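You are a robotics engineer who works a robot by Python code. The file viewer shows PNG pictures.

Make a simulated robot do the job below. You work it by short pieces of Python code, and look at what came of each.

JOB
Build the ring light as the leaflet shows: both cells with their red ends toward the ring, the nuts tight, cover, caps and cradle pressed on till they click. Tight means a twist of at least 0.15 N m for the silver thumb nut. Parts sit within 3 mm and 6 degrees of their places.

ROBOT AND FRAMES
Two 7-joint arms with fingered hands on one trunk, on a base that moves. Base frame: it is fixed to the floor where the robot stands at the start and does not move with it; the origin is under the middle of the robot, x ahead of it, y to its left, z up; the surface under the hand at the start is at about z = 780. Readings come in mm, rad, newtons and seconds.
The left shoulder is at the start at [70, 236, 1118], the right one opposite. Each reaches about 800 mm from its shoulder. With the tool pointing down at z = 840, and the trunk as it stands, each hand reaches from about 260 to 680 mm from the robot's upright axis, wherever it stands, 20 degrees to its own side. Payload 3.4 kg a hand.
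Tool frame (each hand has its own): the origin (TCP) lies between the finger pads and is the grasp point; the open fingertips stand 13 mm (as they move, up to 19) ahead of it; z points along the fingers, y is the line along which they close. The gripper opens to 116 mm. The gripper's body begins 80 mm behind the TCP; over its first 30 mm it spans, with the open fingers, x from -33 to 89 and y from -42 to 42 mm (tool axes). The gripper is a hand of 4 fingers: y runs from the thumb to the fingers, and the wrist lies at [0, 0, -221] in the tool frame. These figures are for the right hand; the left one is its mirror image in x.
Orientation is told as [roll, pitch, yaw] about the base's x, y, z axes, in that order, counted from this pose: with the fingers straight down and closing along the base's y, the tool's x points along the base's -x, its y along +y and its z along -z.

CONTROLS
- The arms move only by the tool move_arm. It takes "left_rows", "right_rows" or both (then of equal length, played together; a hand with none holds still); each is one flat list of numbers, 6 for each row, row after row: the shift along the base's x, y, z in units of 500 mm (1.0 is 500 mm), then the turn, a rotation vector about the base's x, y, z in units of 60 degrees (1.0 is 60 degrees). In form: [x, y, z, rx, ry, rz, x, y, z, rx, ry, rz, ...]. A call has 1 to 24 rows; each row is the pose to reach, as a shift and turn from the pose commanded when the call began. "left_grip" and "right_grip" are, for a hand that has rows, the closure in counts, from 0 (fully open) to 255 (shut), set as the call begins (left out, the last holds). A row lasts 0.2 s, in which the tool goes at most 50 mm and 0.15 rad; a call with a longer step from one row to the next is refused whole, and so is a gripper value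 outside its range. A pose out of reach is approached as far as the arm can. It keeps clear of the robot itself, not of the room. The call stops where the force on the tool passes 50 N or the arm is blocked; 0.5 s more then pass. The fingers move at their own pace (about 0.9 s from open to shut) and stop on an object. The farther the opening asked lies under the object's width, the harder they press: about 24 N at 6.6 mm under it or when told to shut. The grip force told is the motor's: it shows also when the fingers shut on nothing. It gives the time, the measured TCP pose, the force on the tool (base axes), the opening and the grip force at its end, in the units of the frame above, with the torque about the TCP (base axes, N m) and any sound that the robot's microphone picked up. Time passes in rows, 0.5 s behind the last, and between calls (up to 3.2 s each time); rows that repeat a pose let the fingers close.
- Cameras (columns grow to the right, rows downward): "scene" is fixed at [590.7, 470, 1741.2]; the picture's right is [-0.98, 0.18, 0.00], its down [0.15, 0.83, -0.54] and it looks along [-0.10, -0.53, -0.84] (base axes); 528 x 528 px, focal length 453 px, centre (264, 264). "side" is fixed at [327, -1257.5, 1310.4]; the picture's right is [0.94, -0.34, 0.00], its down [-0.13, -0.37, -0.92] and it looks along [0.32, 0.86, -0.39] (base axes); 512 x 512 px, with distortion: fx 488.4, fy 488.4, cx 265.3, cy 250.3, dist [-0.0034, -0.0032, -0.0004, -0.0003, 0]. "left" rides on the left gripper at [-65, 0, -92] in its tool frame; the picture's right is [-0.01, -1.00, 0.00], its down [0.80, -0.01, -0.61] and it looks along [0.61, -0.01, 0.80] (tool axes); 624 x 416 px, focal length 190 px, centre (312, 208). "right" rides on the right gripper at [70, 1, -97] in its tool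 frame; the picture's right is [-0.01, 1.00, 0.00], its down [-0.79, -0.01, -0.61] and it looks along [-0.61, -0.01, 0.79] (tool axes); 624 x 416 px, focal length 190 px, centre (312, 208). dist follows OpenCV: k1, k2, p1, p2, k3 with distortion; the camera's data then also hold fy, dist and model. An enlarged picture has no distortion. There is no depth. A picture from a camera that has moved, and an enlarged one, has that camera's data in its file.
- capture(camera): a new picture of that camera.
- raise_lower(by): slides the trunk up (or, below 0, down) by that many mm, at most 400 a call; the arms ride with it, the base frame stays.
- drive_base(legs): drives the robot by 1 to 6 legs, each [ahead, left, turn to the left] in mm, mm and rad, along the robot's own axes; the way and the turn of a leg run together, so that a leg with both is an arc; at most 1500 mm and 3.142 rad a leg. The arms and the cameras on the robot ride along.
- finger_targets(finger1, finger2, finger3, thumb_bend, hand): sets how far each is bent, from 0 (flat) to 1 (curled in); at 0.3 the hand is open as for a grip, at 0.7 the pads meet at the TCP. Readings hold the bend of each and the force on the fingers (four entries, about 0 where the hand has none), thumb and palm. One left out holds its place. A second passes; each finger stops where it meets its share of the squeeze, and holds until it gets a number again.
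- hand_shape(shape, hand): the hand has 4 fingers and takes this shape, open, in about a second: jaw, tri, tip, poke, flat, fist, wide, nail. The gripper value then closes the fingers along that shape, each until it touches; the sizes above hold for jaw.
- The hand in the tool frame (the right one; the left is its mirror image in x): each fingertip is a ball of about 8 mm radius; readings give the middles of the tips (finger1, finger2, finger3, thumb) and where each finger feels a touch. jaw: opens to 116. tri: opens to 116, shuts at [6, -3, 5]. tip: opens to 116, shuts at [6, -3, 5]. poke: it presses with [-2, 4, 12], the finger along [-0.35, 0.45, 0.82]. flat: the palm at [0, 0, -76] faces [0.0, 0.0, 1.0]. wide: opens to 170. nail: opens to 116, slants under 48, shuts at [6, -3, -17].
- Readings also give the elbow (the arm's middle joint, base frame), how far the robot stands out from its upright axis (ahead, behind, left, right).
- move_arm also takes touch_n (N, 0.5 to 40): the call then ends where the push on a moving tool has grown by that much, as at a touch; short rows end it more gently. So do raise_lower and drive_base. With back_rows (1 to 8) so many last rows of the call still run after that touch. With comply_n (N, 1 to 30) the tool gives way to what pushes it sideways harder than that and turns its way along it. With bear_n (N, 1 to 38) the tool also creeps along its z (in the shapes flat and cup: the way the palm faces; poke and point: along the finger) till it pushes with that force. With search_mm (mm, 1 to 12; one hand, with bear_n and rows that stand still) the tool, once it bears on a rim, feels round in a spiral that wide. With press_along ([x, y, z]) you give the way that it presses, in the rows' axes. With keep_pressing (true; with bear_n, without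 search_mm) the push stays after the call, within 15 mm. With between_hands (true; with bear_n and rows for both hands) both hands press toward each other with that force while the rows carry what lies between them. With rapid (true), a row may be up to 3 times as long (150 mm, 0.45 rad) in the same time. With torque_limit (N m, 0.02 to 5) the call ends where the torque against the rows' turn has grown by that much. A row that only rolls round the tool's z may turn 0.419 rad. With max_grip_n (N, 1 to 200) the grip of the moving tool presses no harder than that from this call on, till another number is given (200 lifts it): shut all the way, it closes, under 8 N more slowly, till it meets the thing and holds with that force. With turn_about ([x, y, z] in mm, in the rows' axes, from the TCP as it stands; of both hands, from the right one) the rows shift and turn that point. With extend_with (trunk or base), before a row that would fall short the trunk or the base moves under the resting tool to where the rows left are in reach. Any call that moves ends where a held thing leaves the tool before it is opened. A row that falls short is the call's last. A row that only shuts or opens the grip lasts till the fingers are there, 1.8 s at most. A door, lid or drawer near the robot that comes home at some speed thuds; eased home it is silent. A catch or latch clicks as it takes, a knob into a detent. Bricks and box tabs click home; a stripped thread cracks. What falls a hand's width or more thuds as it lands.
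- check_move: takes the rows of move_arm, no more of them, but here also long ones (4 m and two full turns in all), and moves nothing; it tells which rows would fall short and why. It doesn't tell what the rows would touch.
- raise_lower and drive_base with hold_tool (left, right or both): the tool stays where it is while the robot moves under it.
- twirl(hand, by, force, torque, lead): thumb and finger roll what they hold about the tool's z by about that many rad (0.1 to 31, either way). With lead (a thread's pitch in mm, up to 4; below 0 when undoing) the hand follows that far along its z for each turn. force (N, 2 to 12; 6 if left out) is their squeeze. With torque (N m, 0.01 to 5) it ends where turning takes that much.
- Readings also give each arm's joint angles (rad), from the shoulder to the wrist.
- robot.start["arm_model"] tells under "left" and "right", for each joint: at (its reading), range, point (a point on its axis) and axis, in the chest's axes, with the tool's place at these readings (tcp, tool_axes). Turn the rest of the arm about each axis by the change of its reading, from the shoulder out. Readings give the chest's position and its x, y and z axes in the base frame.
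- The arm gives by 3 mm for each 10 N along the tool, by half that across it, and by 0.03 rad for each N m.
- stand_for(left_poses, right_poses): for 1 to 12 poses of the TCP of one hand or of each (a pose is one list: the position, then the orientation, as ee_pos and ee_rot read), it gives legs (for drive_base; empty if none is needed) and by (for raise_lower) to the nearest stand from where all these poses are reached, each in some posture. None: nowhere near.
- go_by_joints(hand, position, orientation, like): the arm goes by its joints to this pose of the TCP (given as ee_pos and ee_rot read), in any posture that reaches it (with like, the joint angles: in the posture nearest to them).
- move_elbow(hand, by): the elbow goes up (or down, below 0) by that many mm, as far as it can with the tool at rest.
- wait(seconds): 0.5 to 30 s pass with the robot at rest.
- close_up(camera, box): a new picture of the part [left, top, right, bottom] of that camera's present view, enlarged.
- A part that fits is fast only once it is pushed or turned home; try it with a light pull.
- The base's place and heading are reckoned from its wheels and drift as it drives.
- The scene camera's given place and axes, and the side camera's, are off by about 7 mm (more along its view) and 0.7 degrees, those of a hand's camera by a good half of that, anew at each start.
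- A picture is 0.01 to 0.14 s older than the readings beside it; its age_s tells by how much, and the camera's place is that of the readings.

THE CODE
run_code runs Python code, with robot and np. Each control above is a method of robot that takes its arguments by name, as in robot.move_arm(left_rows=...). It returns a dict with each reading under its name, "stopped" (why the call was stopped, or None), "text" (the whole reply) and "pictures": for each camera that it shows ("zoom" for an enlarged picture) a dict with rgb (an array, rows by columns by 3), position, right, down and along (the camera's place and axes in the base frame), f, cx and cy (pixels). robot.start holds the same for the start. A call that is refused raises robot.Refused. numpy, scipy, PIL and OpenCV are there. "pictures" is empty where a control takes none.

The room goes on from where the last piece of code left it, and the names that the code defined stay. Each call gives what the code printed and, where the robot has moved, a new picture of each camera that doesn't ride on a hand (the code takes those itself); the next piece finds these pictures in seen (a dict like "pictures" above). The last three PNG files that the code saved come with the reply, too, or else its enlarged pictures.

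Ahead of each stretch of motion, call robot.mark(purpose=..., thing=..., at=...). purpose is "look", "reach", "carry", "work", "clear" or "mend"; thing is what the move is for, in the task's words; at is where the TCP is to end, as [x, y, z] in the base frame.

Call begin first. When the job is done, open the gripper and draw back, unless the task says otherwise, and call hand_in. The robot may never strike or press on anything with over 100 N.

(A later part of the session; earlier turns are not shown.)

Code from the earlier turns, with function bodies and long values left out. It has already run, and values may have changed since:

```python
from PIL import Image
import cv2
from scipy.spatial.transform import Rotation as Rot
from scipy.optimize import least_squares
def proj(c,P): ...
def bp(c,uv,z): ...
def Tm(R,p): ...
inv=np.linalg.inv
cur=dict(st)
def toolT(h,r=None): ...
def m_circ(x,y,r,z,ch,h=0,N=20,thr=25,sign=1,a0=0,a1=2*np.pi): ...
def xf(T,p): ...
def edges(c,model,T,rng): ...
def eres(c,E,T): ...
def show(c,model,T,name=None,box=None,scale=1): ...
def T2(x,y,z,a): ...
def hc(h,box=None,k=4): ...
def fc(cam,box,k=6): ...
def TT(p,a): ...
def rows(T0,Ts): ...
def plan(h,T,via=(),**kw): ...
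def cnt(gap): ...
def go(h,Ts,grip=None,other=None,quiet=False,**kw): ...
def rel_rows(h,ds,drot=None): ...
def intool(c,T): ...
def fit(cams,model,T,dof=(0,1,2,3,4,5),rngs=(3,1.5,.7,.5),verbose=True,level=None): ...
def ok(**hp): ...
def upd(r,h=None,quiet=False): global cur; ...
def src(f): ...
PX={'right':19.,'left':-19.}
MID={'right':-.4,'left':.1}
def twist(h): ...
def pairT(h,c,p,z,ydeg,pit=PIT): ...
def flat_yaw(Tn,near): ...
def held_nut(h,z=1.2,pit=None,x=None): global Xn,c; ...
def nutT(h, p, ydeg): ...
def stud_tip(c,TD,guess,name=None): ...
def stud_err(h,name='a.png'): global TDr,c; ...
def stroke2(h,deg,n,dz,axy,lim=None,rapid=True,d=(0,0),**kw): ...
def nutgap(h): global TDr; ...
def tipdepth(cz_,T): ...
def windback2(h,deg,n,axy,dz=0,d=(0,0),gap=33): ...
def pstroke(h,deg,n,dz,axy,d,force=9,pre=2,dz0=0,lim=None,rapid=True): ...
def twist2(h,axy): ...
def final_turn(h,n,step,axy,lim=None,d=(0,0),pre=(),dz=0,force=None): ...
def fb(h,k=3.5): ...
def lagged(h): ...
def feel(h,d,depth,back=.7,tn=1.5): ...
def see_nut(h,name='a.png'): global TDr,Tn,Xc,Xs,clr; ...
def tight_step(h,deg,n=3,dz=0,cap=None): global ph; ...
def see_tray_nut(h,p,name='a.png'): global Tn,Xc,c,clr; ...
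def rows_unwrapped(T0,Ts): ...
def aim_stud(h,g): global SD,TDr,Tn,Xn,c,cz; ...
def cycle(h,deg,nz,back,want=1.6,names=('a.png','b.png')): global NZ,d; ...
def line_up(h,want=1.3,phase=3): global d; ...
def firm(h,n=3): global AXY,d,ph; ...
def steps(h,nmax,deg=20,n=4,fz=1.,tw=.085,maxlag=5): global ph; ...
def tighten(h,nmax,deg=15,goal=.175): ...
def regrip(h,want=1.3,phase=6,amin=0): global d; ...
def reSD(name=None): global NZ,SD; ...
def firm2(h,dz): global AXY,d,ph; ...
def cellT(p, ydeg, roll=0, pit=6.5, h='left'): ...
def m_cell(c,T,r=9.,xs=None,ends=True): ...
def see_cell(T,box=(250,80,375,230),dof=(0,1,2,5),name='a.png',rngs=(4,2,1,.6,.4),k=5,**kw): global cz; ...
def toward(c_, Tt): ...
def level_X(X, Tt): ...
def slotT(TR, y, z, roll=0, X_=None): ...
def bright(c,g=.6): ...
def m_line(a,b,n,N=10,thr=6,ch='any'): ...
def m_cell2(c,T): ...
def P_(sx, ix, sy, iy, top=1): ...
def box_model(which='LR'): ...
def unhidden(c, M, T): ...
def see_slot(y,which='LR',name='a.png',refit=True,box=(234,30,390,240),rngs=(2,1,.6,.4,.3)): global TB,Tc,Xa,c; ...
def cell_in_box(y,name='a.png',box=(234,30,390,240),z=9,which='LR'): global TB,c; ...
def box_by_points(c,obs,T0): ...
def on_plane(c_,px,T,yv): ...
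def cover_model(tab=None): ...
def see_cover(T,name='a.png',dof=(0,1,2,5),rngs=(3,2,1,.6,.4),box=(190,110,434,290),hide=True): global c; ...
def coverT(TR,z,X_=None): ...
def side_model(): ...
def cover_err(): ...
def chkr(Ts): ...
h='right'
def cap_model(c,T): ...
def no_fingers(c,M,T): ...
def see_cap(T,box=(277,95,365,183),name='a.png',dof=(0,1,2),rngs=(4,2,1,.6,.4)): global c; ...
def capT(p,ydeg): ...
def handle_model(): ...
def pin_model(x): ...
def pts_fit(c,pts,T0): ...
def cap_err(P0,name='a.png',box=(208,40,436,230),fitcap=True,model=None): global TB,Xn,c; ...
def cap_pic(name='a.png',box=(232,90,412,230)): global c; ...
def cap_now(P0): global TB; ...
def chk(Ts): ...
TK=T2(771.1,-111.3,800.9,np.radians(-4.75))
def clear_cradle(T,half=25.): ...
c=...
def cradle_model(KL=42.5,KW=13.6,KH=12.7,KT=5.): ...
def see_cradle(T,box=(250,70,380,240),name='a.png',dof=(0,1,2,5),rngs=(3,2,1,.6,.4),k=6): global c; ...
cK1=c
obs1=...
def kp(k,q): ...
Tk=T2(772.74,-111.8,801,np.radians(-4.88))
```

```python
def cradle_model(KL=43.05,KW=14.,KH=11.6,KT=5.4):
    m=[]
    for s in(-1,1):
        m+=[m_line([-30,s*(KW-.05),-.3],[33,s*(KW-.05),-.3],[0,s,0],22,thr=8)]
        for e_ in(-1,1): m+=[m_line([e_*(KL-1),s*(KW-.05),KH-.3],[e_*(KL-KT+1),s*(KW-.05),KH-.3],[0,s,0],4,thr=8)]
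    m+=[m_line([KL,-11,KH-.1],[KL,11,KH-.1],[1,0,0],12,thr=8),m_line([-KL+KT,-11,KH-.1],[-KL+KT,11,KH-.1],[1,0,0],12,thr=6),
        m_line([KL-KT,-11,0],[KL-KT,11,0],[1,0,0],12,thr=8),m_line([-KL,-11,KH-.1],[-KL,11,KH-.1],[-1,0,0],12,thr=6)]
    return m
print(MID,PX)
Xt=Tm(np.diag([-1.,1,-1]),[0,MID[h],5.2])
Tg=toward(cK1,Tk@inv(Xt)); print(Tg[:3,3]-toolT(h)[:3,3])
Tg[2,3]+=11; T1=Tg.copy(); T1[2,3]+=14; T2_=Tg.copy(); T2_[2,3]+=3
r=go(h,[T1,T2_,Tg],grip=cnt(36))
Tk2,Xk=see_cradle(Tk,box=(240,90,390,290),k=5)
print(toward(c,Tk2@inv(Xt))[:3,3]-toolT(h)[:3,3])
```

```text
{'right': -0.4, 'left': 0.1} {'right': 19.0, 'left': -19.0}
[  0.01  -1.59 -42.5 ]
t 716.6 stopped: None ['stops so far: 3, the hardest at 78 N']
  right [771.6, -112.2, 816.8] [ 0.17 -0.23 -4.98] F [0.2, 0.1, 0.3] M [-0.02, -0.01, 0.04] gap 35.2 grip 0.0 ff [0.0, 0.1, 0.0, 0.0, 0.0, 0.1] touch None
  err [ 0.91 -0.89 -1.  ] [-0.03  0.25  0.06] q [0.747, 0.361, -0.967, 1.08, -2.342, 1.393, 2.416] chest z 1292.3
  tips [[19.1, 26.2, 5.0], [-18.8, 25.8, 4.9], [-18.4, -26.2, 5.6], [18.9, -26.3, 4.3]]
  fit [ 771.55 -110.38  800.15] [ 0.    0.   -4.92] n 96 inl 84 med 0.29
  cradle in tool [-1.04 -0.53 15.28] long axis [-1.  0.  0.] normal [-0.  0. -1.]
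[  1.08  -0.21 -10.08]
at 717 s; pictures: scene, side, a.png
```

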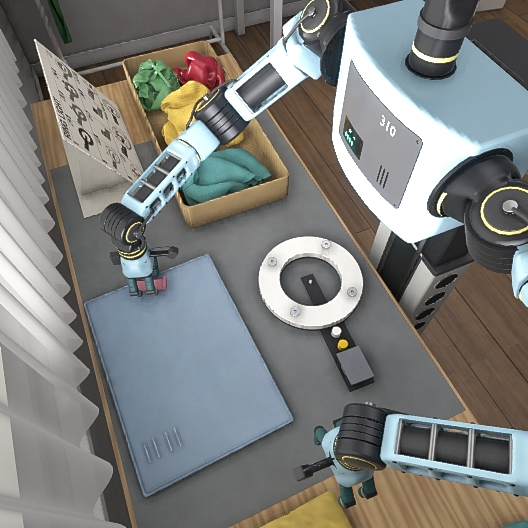

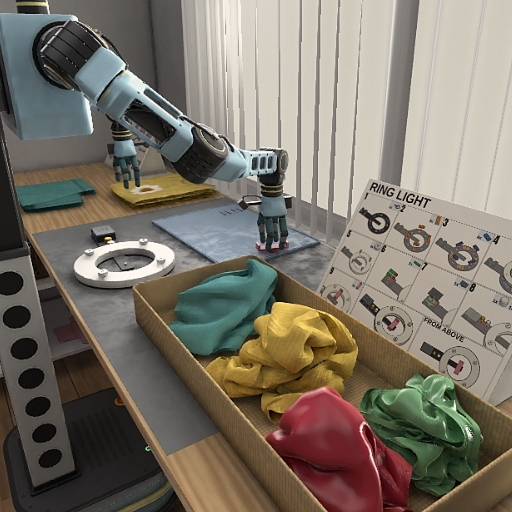

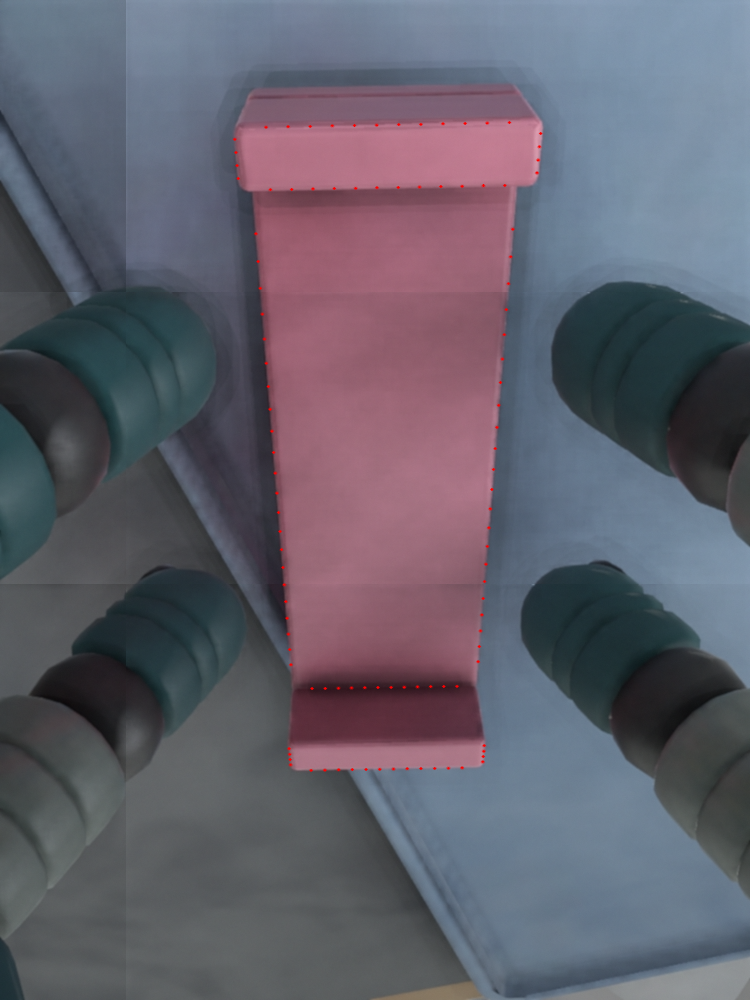

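```python
d=toward(c,Tk2@inv(Xt))[:3,3]-toolT(h)[:3,3]; d[2]=-10.1
r=go(h,rel_rows(h,[list(d*[.7,.7,.45]),list(d*[1,1,.8]),list(d)]),touch_n=2.5)
Tk2,Xk=see_cradle(Tk2,box=(240,90,390,290),k=5)
print(toward(c,Tk2@inv(Xt))[:3,3]-toolT(h)[:3,3])
c2=fc('side',(250,215,300,262),6); Image.fromarray(cv2.resize(c2['rgb'].astype(np.uint8),None,fx=2,fy=2,interpolation=cv2.INTER_CUBIC)).save('b.png')
```

```text
t 717.6 stopped: None ['stops so far: 3, the hardest at 78 N']
  right [772.7, -115.2, 806.2] [ 0.17 -0.23 -5.04] F [-0.1, -0.5, 0.2] M [0.01, 0.0, 0.01] gap 35.2 grip 0.1 ff [0.0, 0.0, 0.1, 0.1, 0.0, 0.0] touch None
  err [-0.02  2.79  0.5 ] [0.   0.   0.06] q [0.744, 0.349, -0.972, 1.042, -2.346, 1.365, 2.402] chest z 1292.2
  tips [[19.1, 26.2, 5.0], [-18.8, 25.8, 4.9], [-18.4, -26.2, 5.6], [18.9, -26.3, 4.3]]
  fit [ 771.72 -112.27  800.94] [ 0.    0.   -4.86] n 104 inl 89 med 0.37
  cradle in tool [-0.77  1.11  5.44] long axis [-1.  0.  0.] normal [-0.  0. -1.]
[ 0.91  1.44 -0.24]
at 718 s; pictures: scene, side, a.png, b.png
```

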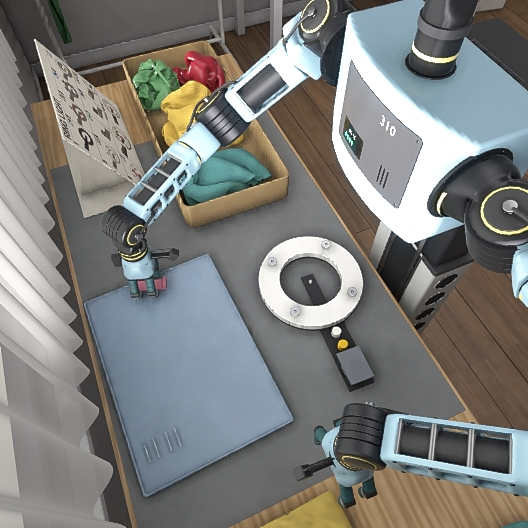

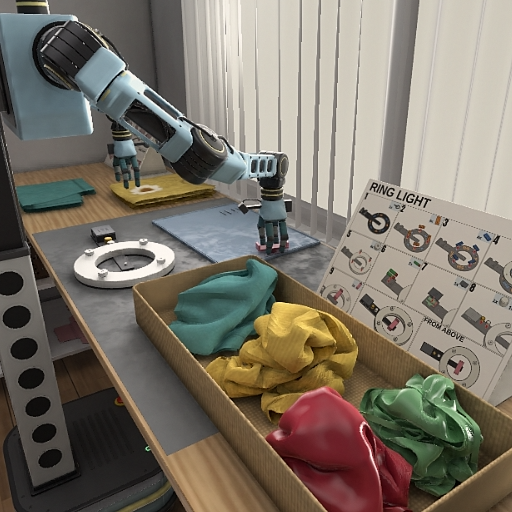

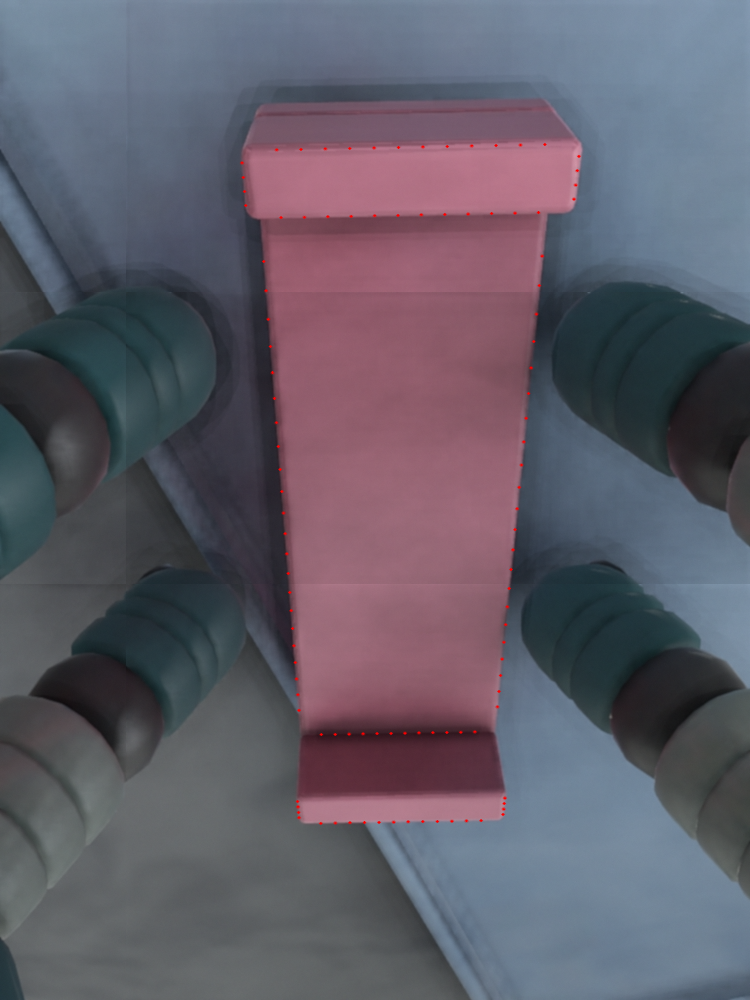

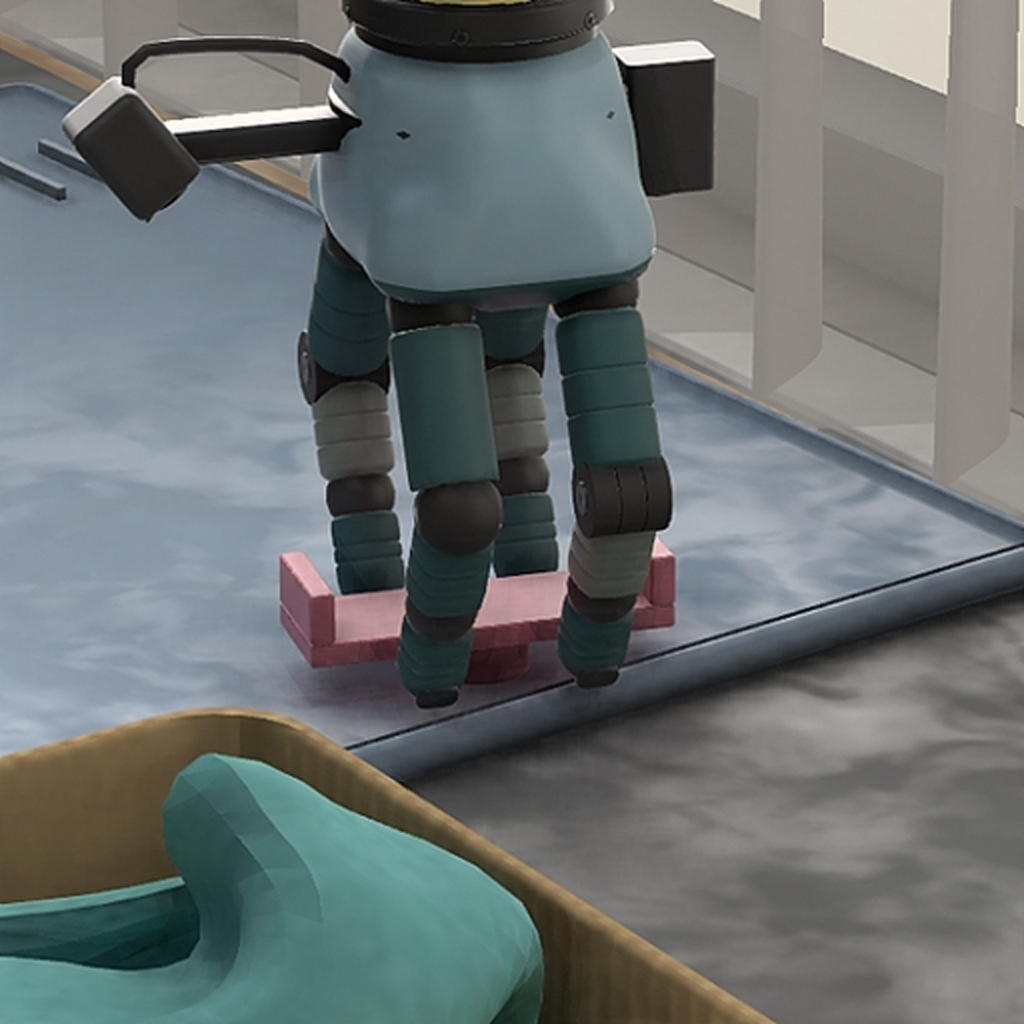

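```python
d=[.6,1.2,.4]
r=go(h,rel_rows(h,[d]*4),grip=cnt(17),max_grip_n=10)
Tk3,Xk=see_cradle(Tk2,box=(240,90,390,290),k=5,dof=(0,1,2,4,5))
c2=fc('side',(250,215,300,262),6); Image.fromarray(cv2.resize(c2['rgb'].astype(np.uint8),None,fx=2,fy=2,interpolation=cv2.INTER_CUBIC)).save('b.png')
```

```text
t 718.7 stopped: None ['stops so far: 3, the hardest at 78 N']
  right [771.2, -111.9, 806.3] [ 0.17 -0.23 -5.04] F [-0.1, 0.3, 0.2] M [-0.01, -0.03, -0.02] gap 23.2 grip 10.2 ff [8.5, 7.9, 7.6, 0.0, 8.7, 0.0] touch [[19.3, 14.8, 5.4], [-17.4, 13.3, 3.2], [-18.6, -13.7, 4.4], [19.1, -12.9, 3.8]]
  err [ 2.1 -2.1  0.3] [0. 0. 0.] q [0.747, 0.344, -0.974, 1.038, -2.346, 1.363, 2.403] chest z 1292.2
  tips [[19.1, 19.6, 5.0], [-18.6, 20.1, 3.6], [-19.0, -18.8, 3.7], [18.5, -19.2, 4.5]]
  fit [ 773.21 -112.38  802.47] [-0.    0.34 -6.08] n 94 inl 72 med 0.45
  cradle in tool [-0.52 -0.31  5.04] long axis [-1.   -0.02  0.01] normal [-0.01  0.   -1.  ]
at 719 s; pictures: scene, side, a.png, b.png
```

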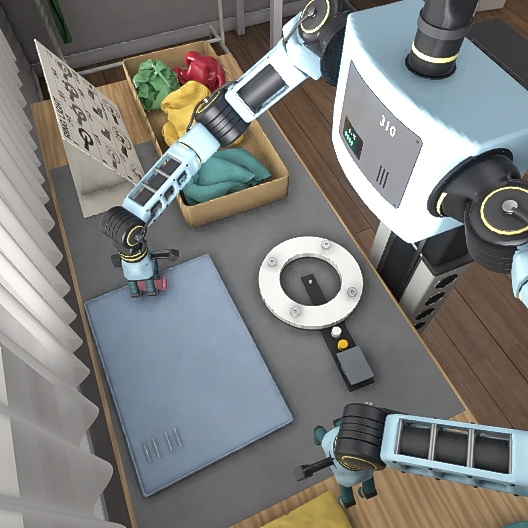

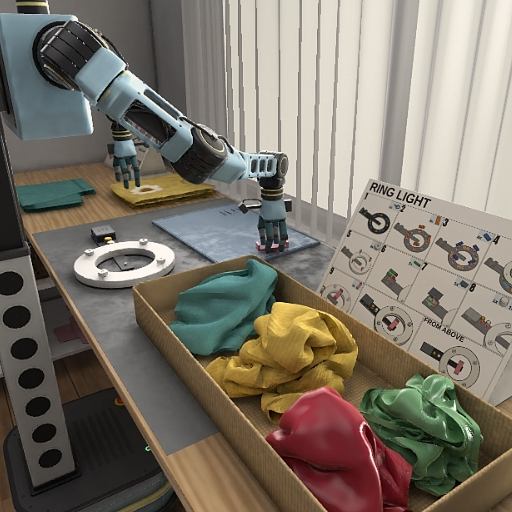

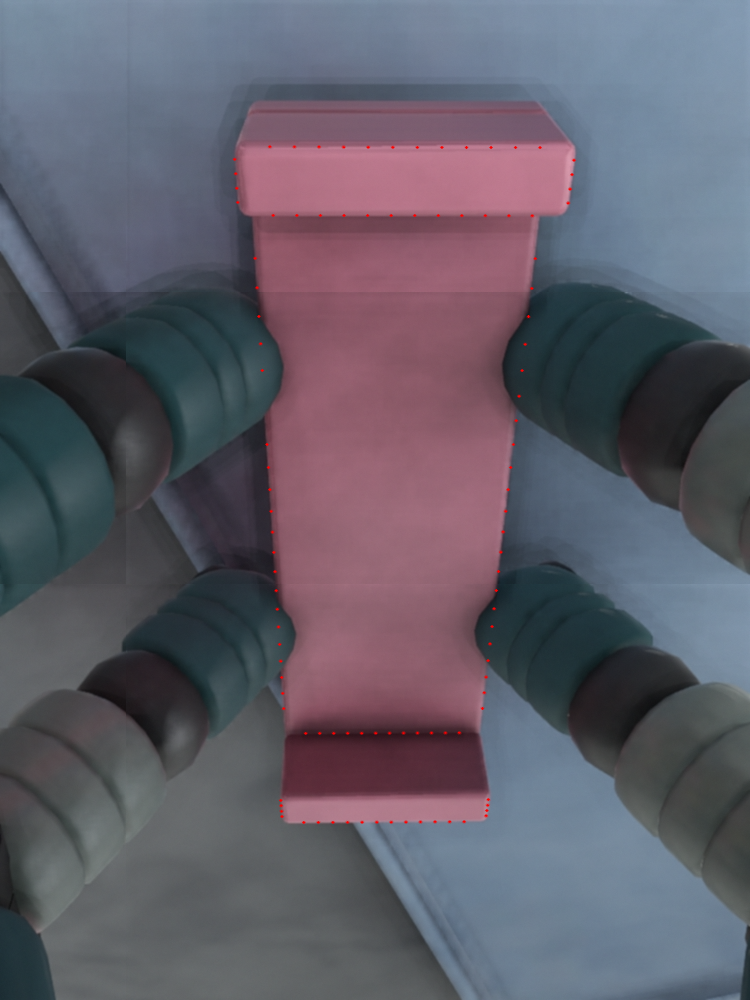

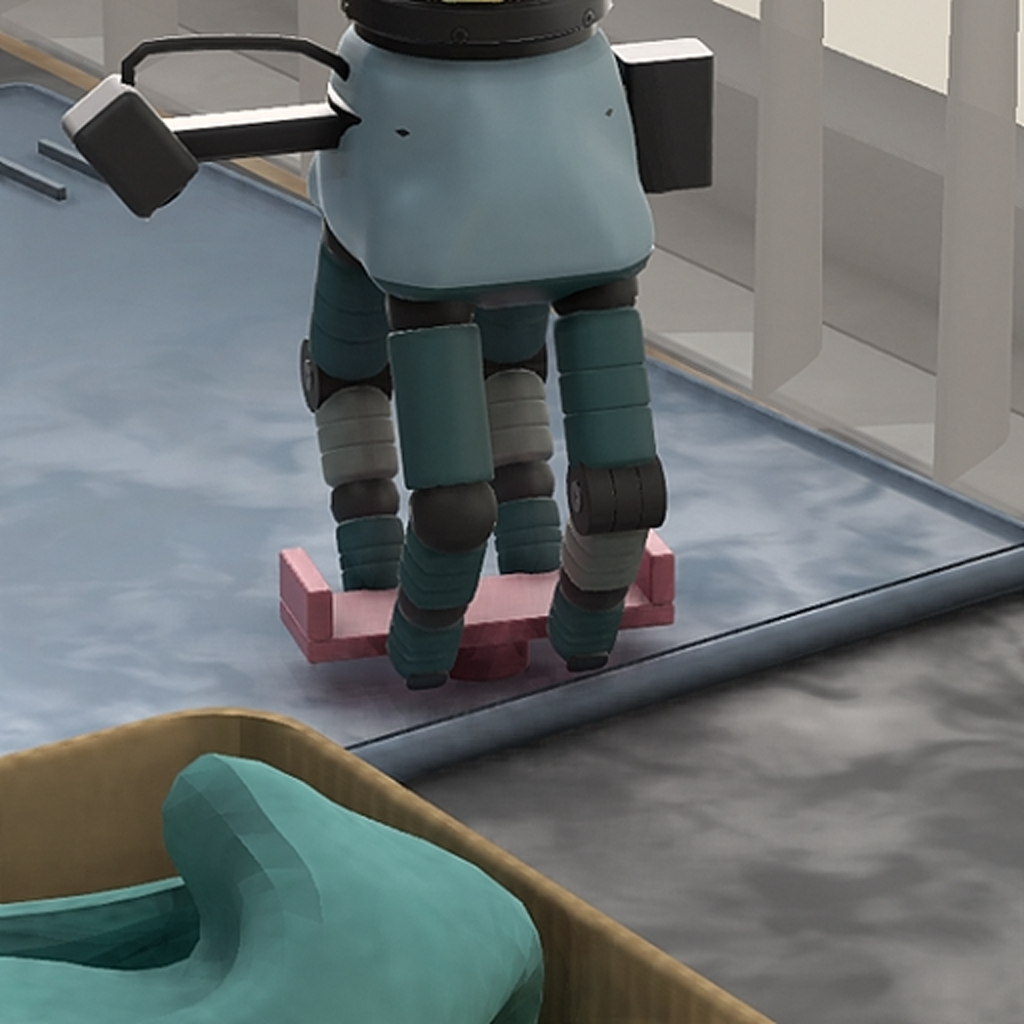

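```python
HK=13.5
TB=T2(384.6,-56.5,784,np.radians(99.9))
def kT(p_hub,ydeg): return T2(p_hub[0],p_hub[1],p_hub[2]+HK,np.radians(ydeg))@inv(Xk)
Th=kT(xf(TB,np.array([0,-58,37.])),9.9); Tf=kT(TB[:3,3],9.9)
T0=toolT(h); Ts=plan(h,Th,via=[T0[:3,3]+[0,0,50]],v=38,rwin=(.15,.9))
print(len(Ts),ok(right=Ts+[Tf])); print(np.round([xf(T@Xk,np.array([0,0,-HK])) for T in Ts]))
if ok(right=Ts+[Tf])=='ok':
    robot.mark(purpose='carry',thing='pink cradle',at=[float(v) for v in Tf[:3,3]])
    r=go(h,Ts)
    c=bright(hc(h,(130,0,494,260),3),.8); Image.fromarray(c['rgb'].astype(np.uint8)).save('a.png')
```

```text
12 right hand would fall short: row 13 (row 13: joint 5, 7 at its end (1 is at the shoulder); short by 13.0 mm and 0.017 rad; another posture of the arm 
[[ 772. -112.  800.]
 [ 769. -112.  825.]
 [ 736. -105.  836.]
 [ 699.  -98.  834.]
 [ 662.  -90.  832.]
 [ 625.  -83.  830.]
 [ 589.  -76.  828.]
 [ 552.  -68.  827.]
 [ 515.  -61.  825.]
 [ 478.  -54.  823.]
 [ 454.  -49.  822.]
 [ 442.  -47.  821.]]
at 719 s; pictures: scene, side
```

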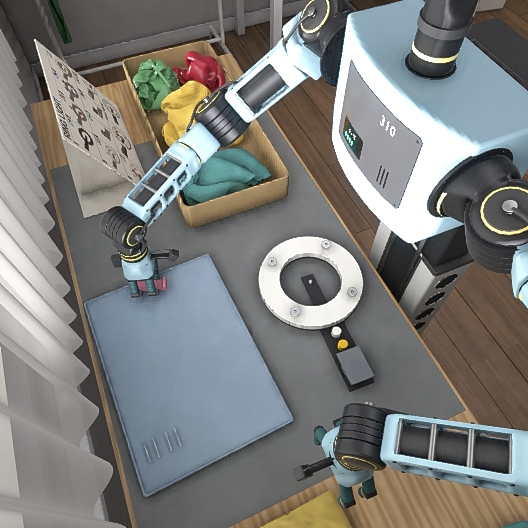

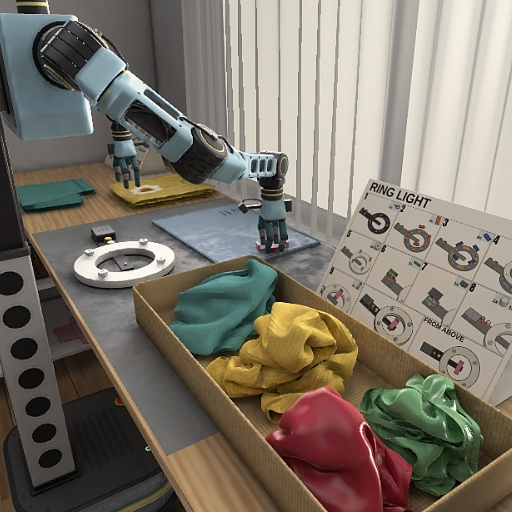

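```python
def tryplan(ydeg,dy=None,off=(0,-58,37.)):
    Th=kT(xf(TB,np.array(off)),ydeg); T0=toolT(h); kw={} if dy is None else {'dyaw':np.radians(dy)}
    Ts=plan(h,Th,via=[T0[:3,3]+[0,0,50]],v=38,rwin=(.08,1),w=.145,**kw)
    more=[kT(xf(TB,np.array(o)),ydeg) for o in([0,-25,30],[0,0,20],[0,0,0],[0,0,-6])]
    allT=Ts+more
    sub=allT if len(allT)<=24 else Ts[1::2]+[Ts[-1]]+more
    r=robot.check_move(right_rows=rows_unwrapped(T0,sub) if dy is not None and False else rows(T0,sub)); print(ydeg,dy,len(Ts),r['text'][:600]); return Ts
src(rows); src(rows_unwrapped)
Ts=tryplan(9.9)
print(robot.start['arm_model']['right'])
```

```text
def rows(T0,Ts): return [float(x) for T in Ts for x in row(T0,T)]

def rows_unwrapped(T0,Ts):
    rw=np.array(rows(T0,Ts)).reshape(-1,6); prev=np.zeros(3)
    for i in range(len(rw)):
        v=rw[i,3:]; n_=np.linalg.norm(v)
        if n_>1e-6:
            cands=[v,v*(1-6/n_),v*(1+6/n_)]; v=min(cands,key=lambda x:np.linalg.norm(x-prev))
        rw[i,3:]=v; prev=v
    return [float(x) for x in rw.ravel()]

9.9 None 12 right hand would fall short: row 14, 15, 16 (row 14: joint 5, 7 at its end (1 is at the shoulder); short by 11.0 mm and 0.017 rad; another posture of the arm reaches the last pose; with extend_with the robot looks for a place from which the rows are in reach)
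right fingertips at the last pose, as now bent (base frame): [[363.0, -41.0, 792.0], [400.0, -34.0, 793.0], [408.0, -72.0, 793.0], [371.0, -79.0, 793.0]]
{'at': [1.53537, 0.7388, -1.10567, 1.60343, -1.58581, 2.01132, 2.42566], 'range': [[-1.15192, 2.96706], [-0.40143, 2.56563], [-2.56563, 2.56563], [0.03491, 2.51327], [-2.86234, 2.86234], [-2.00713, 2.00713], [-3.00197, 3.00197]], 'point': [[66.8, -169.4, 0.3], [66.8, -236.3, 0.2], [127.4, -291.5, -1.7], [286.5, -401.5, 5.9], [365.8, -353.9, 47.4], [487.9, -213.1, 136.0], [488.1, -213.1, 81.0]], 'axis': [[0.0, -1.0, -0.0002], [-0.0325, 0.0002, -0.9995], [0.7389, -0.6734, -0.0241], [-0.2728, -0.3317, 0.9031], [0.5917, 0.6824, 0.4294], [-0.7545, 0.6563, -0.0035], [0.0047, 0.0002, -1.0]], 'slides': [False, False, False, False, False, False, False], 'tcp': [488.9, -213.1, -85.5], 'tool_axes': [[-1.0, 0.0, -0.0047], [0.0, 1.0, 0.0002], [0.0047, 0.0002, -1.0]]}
at 719 s; pictures: scene, side
```

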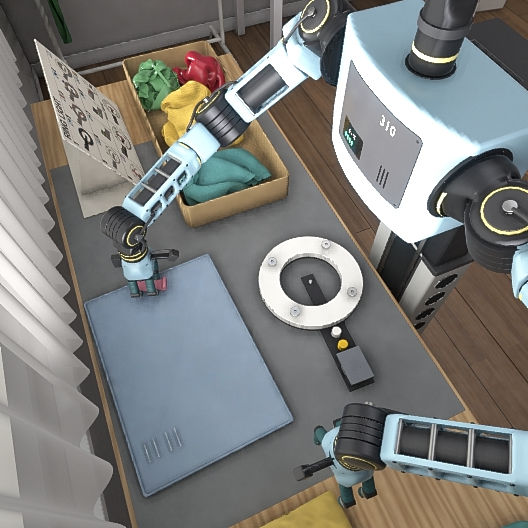

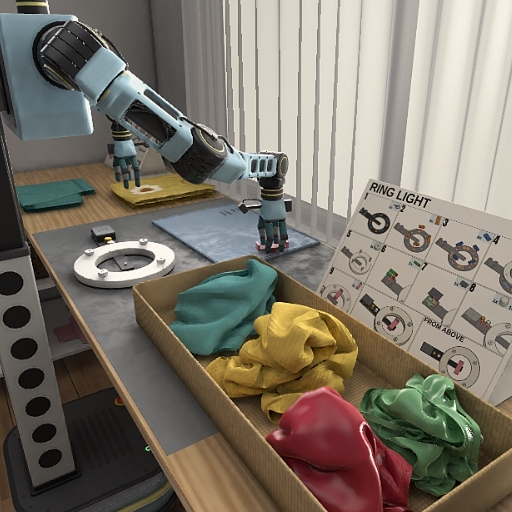

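```python
T0=toolT(h)
Th=kT(xf(TB,np.array([0,-40,37.])),189.9)
Ts=plan(h,Th,via=[T0[:3,3]+[0,0,50]],v=38,rwin=(.04,1),w=.148,dyaw=np.radians(189.9+6.08)); print(len(Ts))
more=[kT(xf(TB,np.array(o)),189.9) for o in([0,-20,30],[0,0,20],[0,0,0],[0,0,-6])]
sub=Ts[1::2]+[Ts[-1]]+more
print(robot.check_move(right_rows=rows_unwrapped(T0,sub))['text'][:500])
def pose6(T): return [float(v) for v in T[:3,3]]+[float(v) for v in Rot.from_matrix(T[:3,:3]@TT([0,0,0],0)[:3,:3].T).as_euler('xyz')]
P=[pose6(kT(xf(TB,np.array(o)),9.9)) for o in([0,-58,37],[0,0,20],[0,0,-6])]
print(robot.stand_for(right_poses=P)['text'])
# the same carry as if the base stood farther back
hd=np.array([np.cos(.213),np.sin(.213),0])
for b in(40,60,80,100,130):
    sh=lambda T:Tm(T[:3,:3],T[:3,3]+hd*b)
    Th=sh(kT(xf(TB,np.array([0,-58,37.])),9.9)); Ts=plan(h,Th,via=[T0[:3,3]+[0,0,50]],v=38)
    print(b,ok(right=Ts+[sh(kT(xf(TB,np.array(o)),9.9-6)) for o in([0,-25,30],[0,0,20],[0,0,0],[0,0,-6])]))
```

```text
25
every row is in reach
right fingertips at the last pose, as now bent (base frame): [[409.0, -74.0, 792.0], [372.0, -81.0, 793.0], [364.0, -43.0, 793.0], [402.0, -35.0, 793.0]]
legs: []
by: 0.0
40 ok
60 ok
80 ok
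100 ok
130 ok
at 719 s; pictures: scene, side
```

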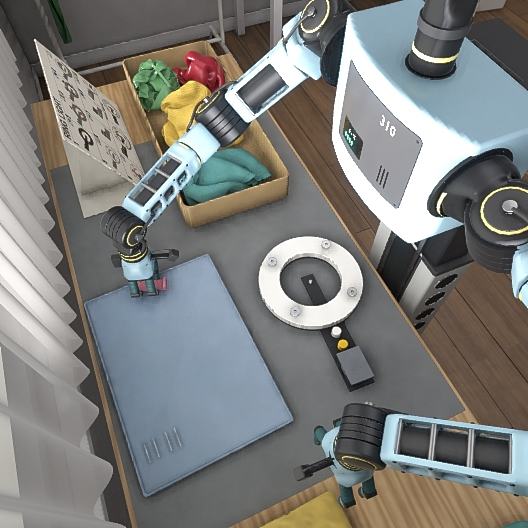

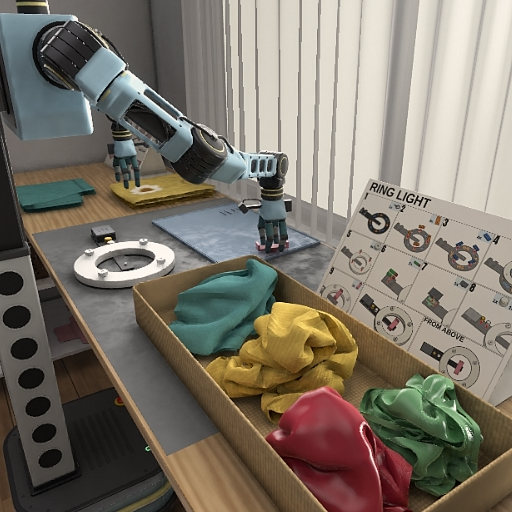

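```python
robot.mark(purpose='carry',thing='pink cradle',at=[float(v) for v in kT(TB[:3,3],9.9)[:3,3]])
r=go(h,rel_rows(h,[[0,0,8],[-1,0,24],[-8,3,38],[-22,8,44]]))
assert min(cur[h+'_finger forces'][:3])>4
r=robot.drive_base(legs=[[-100,0,0]]); upd(r,h)
T0=toolT(h); Th=kT(xf(TB,np.array([0,-58,37.])),9.9); Ts=plan(h,Th,via=[],v=38)
more=[kT(xf(TB,np.array(o)),9.9) for o in([0,-25,30],[0,0,20],[0,0,0],[0,0,-6])]
print(len(Ts),ok(right=Ts+more))
if ok(right=Ts+more)=='ok':
    r=go(h,Ts)
    c=bright(hc(h,(130,0,494,260),3),.8); Image.fromarray(c['rgb'].astype(np.uint8)).save('a.png')
```

```text
t 720.1 stopped: None ['stops so far: 3, the hardest at 78 N']
  right [750.5, -106.0, 849.1] [ 0.17 -0.23 -5.04] F [-0.6, 0.5, -1.1] M [-0.04, -0.02, -0.01] gap 23.7 grip 10.1 ff [9.1, 8.4, 8.0, 0.0, 9.3, 0.0] touch [[19.1, 14.8, 4.6], [-18.4, 13.5, 3.9], [-18.7, -13.7, 2.9], [18.8, -12.6, 4.3]]
  err [-1.3  2.1  1.2] [0. 0. 0.] q [0.724, 0.429, -0.96, 1.297, -2.335, 1.499, 2.52] chest z 1292.2
  tips [[19.1, 19.6, 5.0], [-18.6, 20.1, 3.6], [-19.0, -18.8, 3.7], [19.3, -17.8, 4.2]]
t 722.1 stopped: None ['stops so far: 3, the hardest at 78 N']
  right [652.6, -123.7, 848.3] [ 0.17  0.11 -4.87] F [1.2, -0.1, -0.3] M [0.0, 0.01, -0.03] gap 23.7 grip 10.3 ff [9.9, 8.7, 8.6, 0.0, 10.2, 0.0] touch [[19.4, 16.1, 4.1], [-17.8, 14.6, 3.5], [-19.4, -13.8, 4.0], [18.7, -13.2, 4.2]]
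8 ok
t 724.4 stopped: None ['stops so far: 3, the hardest at 78 N']
  right [439.0, -46.0, 839.2] [ 0.06 -0.63 10.77] F [-0.1, 0.3, 0.2] M [-0.01, -0.02, 0.01] gap 23.7 grip 9.7 ff [10.0, 8.8, 8.4, 0.0, 10.2, 0.0] touch [[19.7, 15.4, 4.0], [-17.6, 14.3, 4.1], [-19.7, -14.1, 4.4], [19.6, -12.8, 4.0]]
  err [ 2.12 -0.34  0.33] [0.03 0.1  0.09] q [0.469, 0.419, -1.216, 1.876, -2.569, 1.634, 2.82] chest z 1292.8
  tips [[18.8, 20.8, 4.2], [-18.6, 20.1, 3.6], [-19.0, -18.8, 3.7], [19.3, -19.4, 3.8]]
at 724 s; pictures: scene, side, a.png
```

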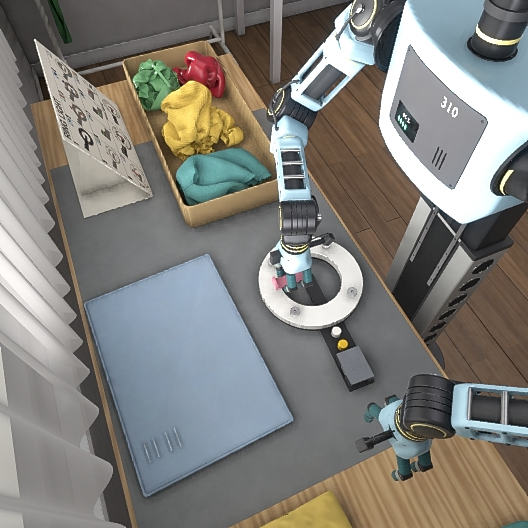

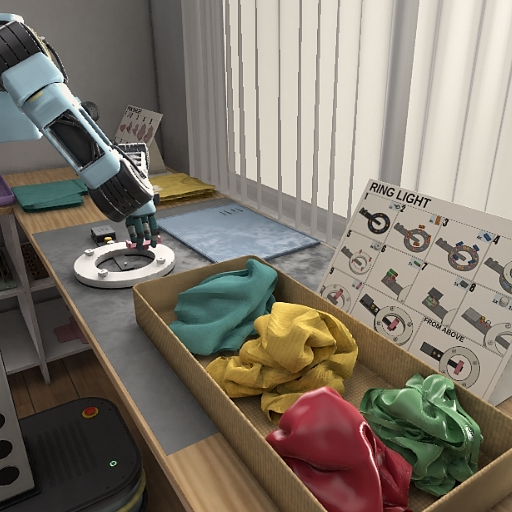

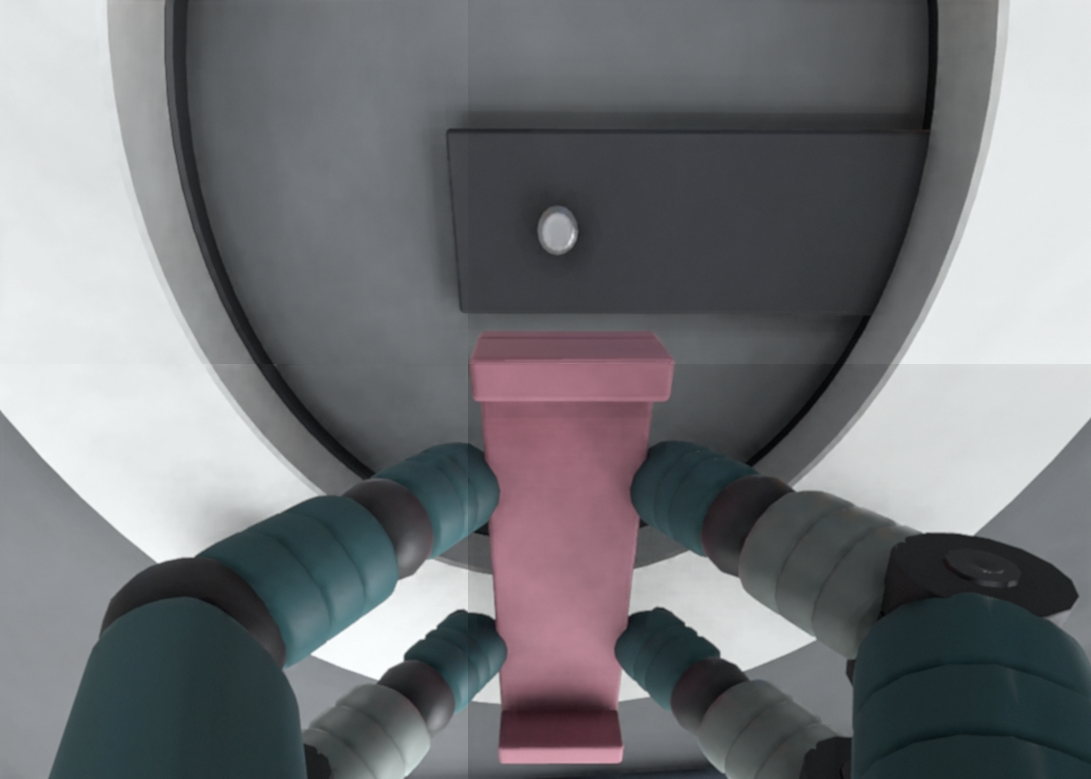

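```python
cA=bright(hc(h,(130,0,494,240),4),.8); print(cA['rgb'].shape)
sc=cA['rgb'].shape[1]/1091
for px,z in[((558,231),790.5),((447,131),784),((461,312),784),((928,132),784),((868,316),784)]:
    P=bp(cA,np.array(px)*sc,z); print(px,P,xf(inv(TB),P))
for px in[(187,10),(190,130),(222,270),(290,385),(370,465),(928,20),(920,170),(868,316),(800,412)]:
    P=xf(inv(TB),bp(cA,np.array(px)*sc,780.5)); print('base inner, at mat',px,P,np.hypot(*P[:2]))
for px in[(107,10),(120,170),(205,365),(310,485),(1008,20),(990,190),(915,365),(815,480)]:
    P=xf(inv(TB),bp(cA,np.array(px)*sc,801.6)); print('diffuser top',px,P,np.hypot(*P[:2]))
c=bright(hc(h,(270,30,400,125),6),.7); Image.fromarray(c['rgb'].astype(np.uint8)).save('a.png')
c=bright(hc(h,(150,10,260,160),6),.7); Image.fromarray(c['rgb'].astype(np.uint8)).save('b.png')
```

```text
(960, 1456, 3)
(558, 231) [386.51 -56.   790.5 ] [ 0.17 -1.96  6.5 ]
(447, 131) [374.95 -79.85 784.  ] [-21.35  13.52   0.  ]
(461, 312) [405.58 -74.57 784.  ] [-21.41 -17.56   0.  ]
(928, 132) [358.82  11.91 784.  ] [71.82 13.63  0.  ]
(868, 316) [390.3   16.94 784.  ] [ 71.36 -18.24   0.  ]
base inner, at mat (187, 10) [-66.7   30.02  -3.5 ] 73.1393882512223
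base inner, at mat (190, 130) [-72.36  13.69  -3.5 ] 73.64691688335567
base inner, at mat (222, 270) [-74.24  -9.9   -3.5 ] 74.8952666958667
base inner, at mat (290, 385) [-65.83 -34.38  -3.5 ] 74.26520864374382
base inner, at mat (370, 465) [-49.83 -55.17  -3.5 ] 74.33576848950938
base inner, at mat (928, 20) [67.19 29.23 -3.5 ] 73.27117641806883
base inner, at mat (920, 170) [74.45  7.89 -3.5 ] 74.86376216893366
base inner, at mat (868, 316) [ 73.16 -18.83  -3.5 ] 75.54576221970599
base inner, at mat (800, 412) [ 63.36 -40.93  -3.5 ] 75.43500796001273
diffuser top (107, 10) [-69.98  26.66  17.6 ] 74.88829426886566
diffuser top (120, 170) [-76.77   7.36  17.6 ] 77.1240173832142
diffuser top (205, 365) [-73.6  -24.58  17.6 ] 77.59794884440727
diffuser top (310, 485) [-58.42 -51.38  17.6 ] 77.80435850168422
diffuser top (1008, 20) [69.74 26.07 17.6 ] 74.4492295303888
diffuser top (990, 190) [77.16  4.94 17.6 ] 77.31408750101863
diffuser top (915, 365) [ 75.52 -24.43  17.6 ] 79.37152986246396
diffuser top (815, 480) [ 61.95 -50.15  17.6 ] 79.70281299406156
at 724 s; pictures: a.png, b.png
```

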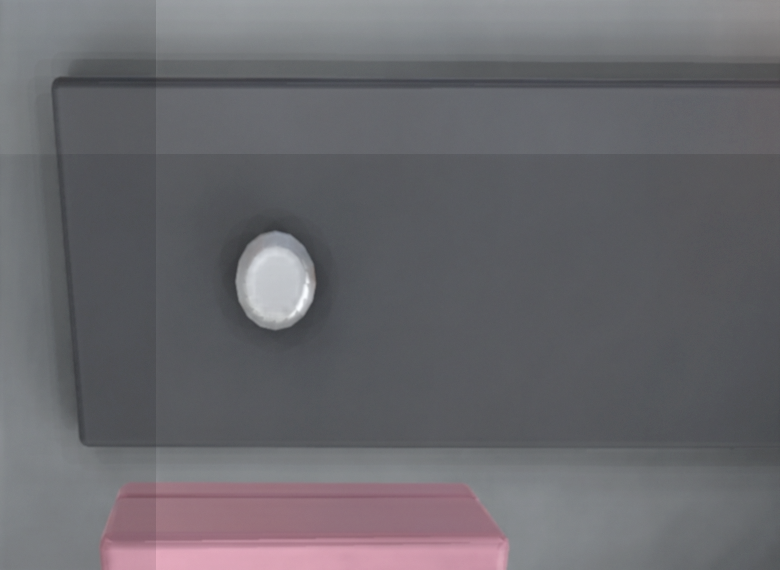

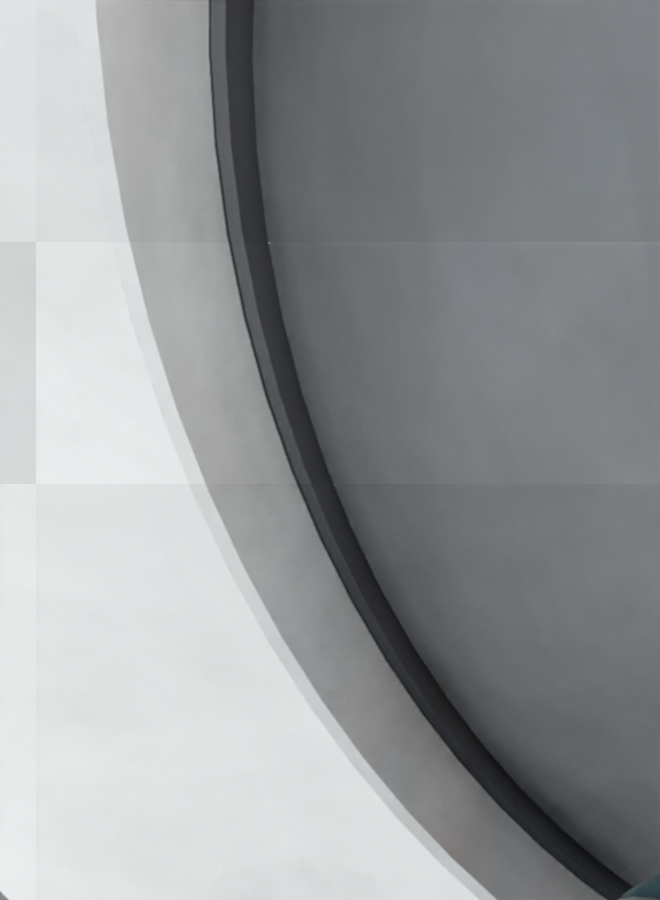

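```python
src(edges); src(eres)
cA=bright(hc(h,(130,0,494,240),5),.7)
TB=T2(386.5,-56.0,784,np.radians(99.9))
Mt=[m_line([-19,15.6,-.4],[68,15.6,-.4],[0,1,0],40,thr=10),m_line([-19,-15.6,-.4],[60,-15.6,-.4],[0,-1,0],40,thr=5),m_line([-21.5,-14,-.4],[-21.5,14,-.4],[-1,0,0],16,thr=6),m_circ(0,0,4.2,4.5,'any',N=24,thr=15)]
TB,Es=fit(cA,Mt,TB,dof=(0,1,5),rngs=(1.5,1,.6))
for g_ in Mt:
    E=edges(cA,[g_],TB,.8); r_=eres(cA,E,TB); print(len(r_),np.median(r_).round(2),np.std(r_).round(2))
show(cA,Mt,TB,'a.png',scale=.8)
```

```text
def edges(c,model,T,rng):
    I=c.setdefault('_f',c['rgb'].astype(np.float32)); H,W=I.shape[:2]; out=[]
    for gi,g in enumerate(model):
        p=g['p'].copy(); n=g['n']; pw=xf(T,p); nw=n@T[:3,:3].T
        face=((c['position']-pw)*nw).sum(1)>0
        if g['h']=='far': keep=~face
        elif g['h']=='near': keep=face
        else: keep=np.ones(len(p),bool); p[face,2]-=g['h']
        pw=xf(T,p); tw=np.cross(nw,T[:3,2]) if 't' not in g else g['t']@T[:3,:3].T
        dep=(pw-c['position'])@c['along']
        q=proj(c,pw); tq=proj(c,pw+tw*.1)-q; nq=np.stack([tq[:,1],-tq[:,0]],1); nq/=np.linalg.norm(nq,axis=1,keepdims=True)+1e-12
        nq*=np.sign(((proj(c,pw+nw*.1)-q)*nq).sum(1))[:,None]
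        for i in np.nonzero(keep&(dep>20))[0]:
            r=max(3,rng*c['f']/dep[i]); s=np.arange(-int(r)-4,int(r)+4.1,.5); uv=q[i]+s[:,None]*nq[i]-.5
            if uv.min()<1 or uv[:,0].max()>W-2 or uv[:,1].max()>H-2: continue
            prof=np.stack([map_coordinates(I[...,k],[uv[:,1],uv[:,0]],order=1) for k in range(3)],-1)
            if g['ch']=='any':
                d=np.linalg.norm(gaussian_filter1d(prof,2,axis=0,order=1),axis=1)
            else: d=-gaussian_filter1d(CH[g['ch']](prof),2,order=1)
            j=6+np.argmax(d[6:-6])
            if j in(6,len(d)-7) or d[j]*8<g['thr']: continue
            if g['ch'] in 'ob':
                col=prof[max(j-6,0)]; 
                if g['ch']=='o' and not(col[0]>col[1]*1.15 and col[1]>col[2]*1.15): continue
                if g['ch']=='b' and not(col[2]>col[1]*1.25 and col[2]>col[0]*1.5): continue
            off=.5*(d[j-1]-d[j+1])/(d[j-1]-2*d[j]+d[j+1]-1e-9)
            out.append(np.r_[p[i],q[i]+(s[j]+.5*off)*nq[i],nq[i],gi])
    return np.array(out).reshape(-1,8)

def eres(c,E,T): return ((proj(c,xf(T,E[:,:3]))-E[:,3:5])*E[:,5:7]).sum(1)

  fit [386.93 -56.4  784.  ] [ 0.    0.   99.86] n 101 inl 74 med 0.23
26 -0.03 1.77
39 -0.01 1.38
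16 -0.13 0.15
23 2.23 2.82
at 724 s; pictures: a.png
```

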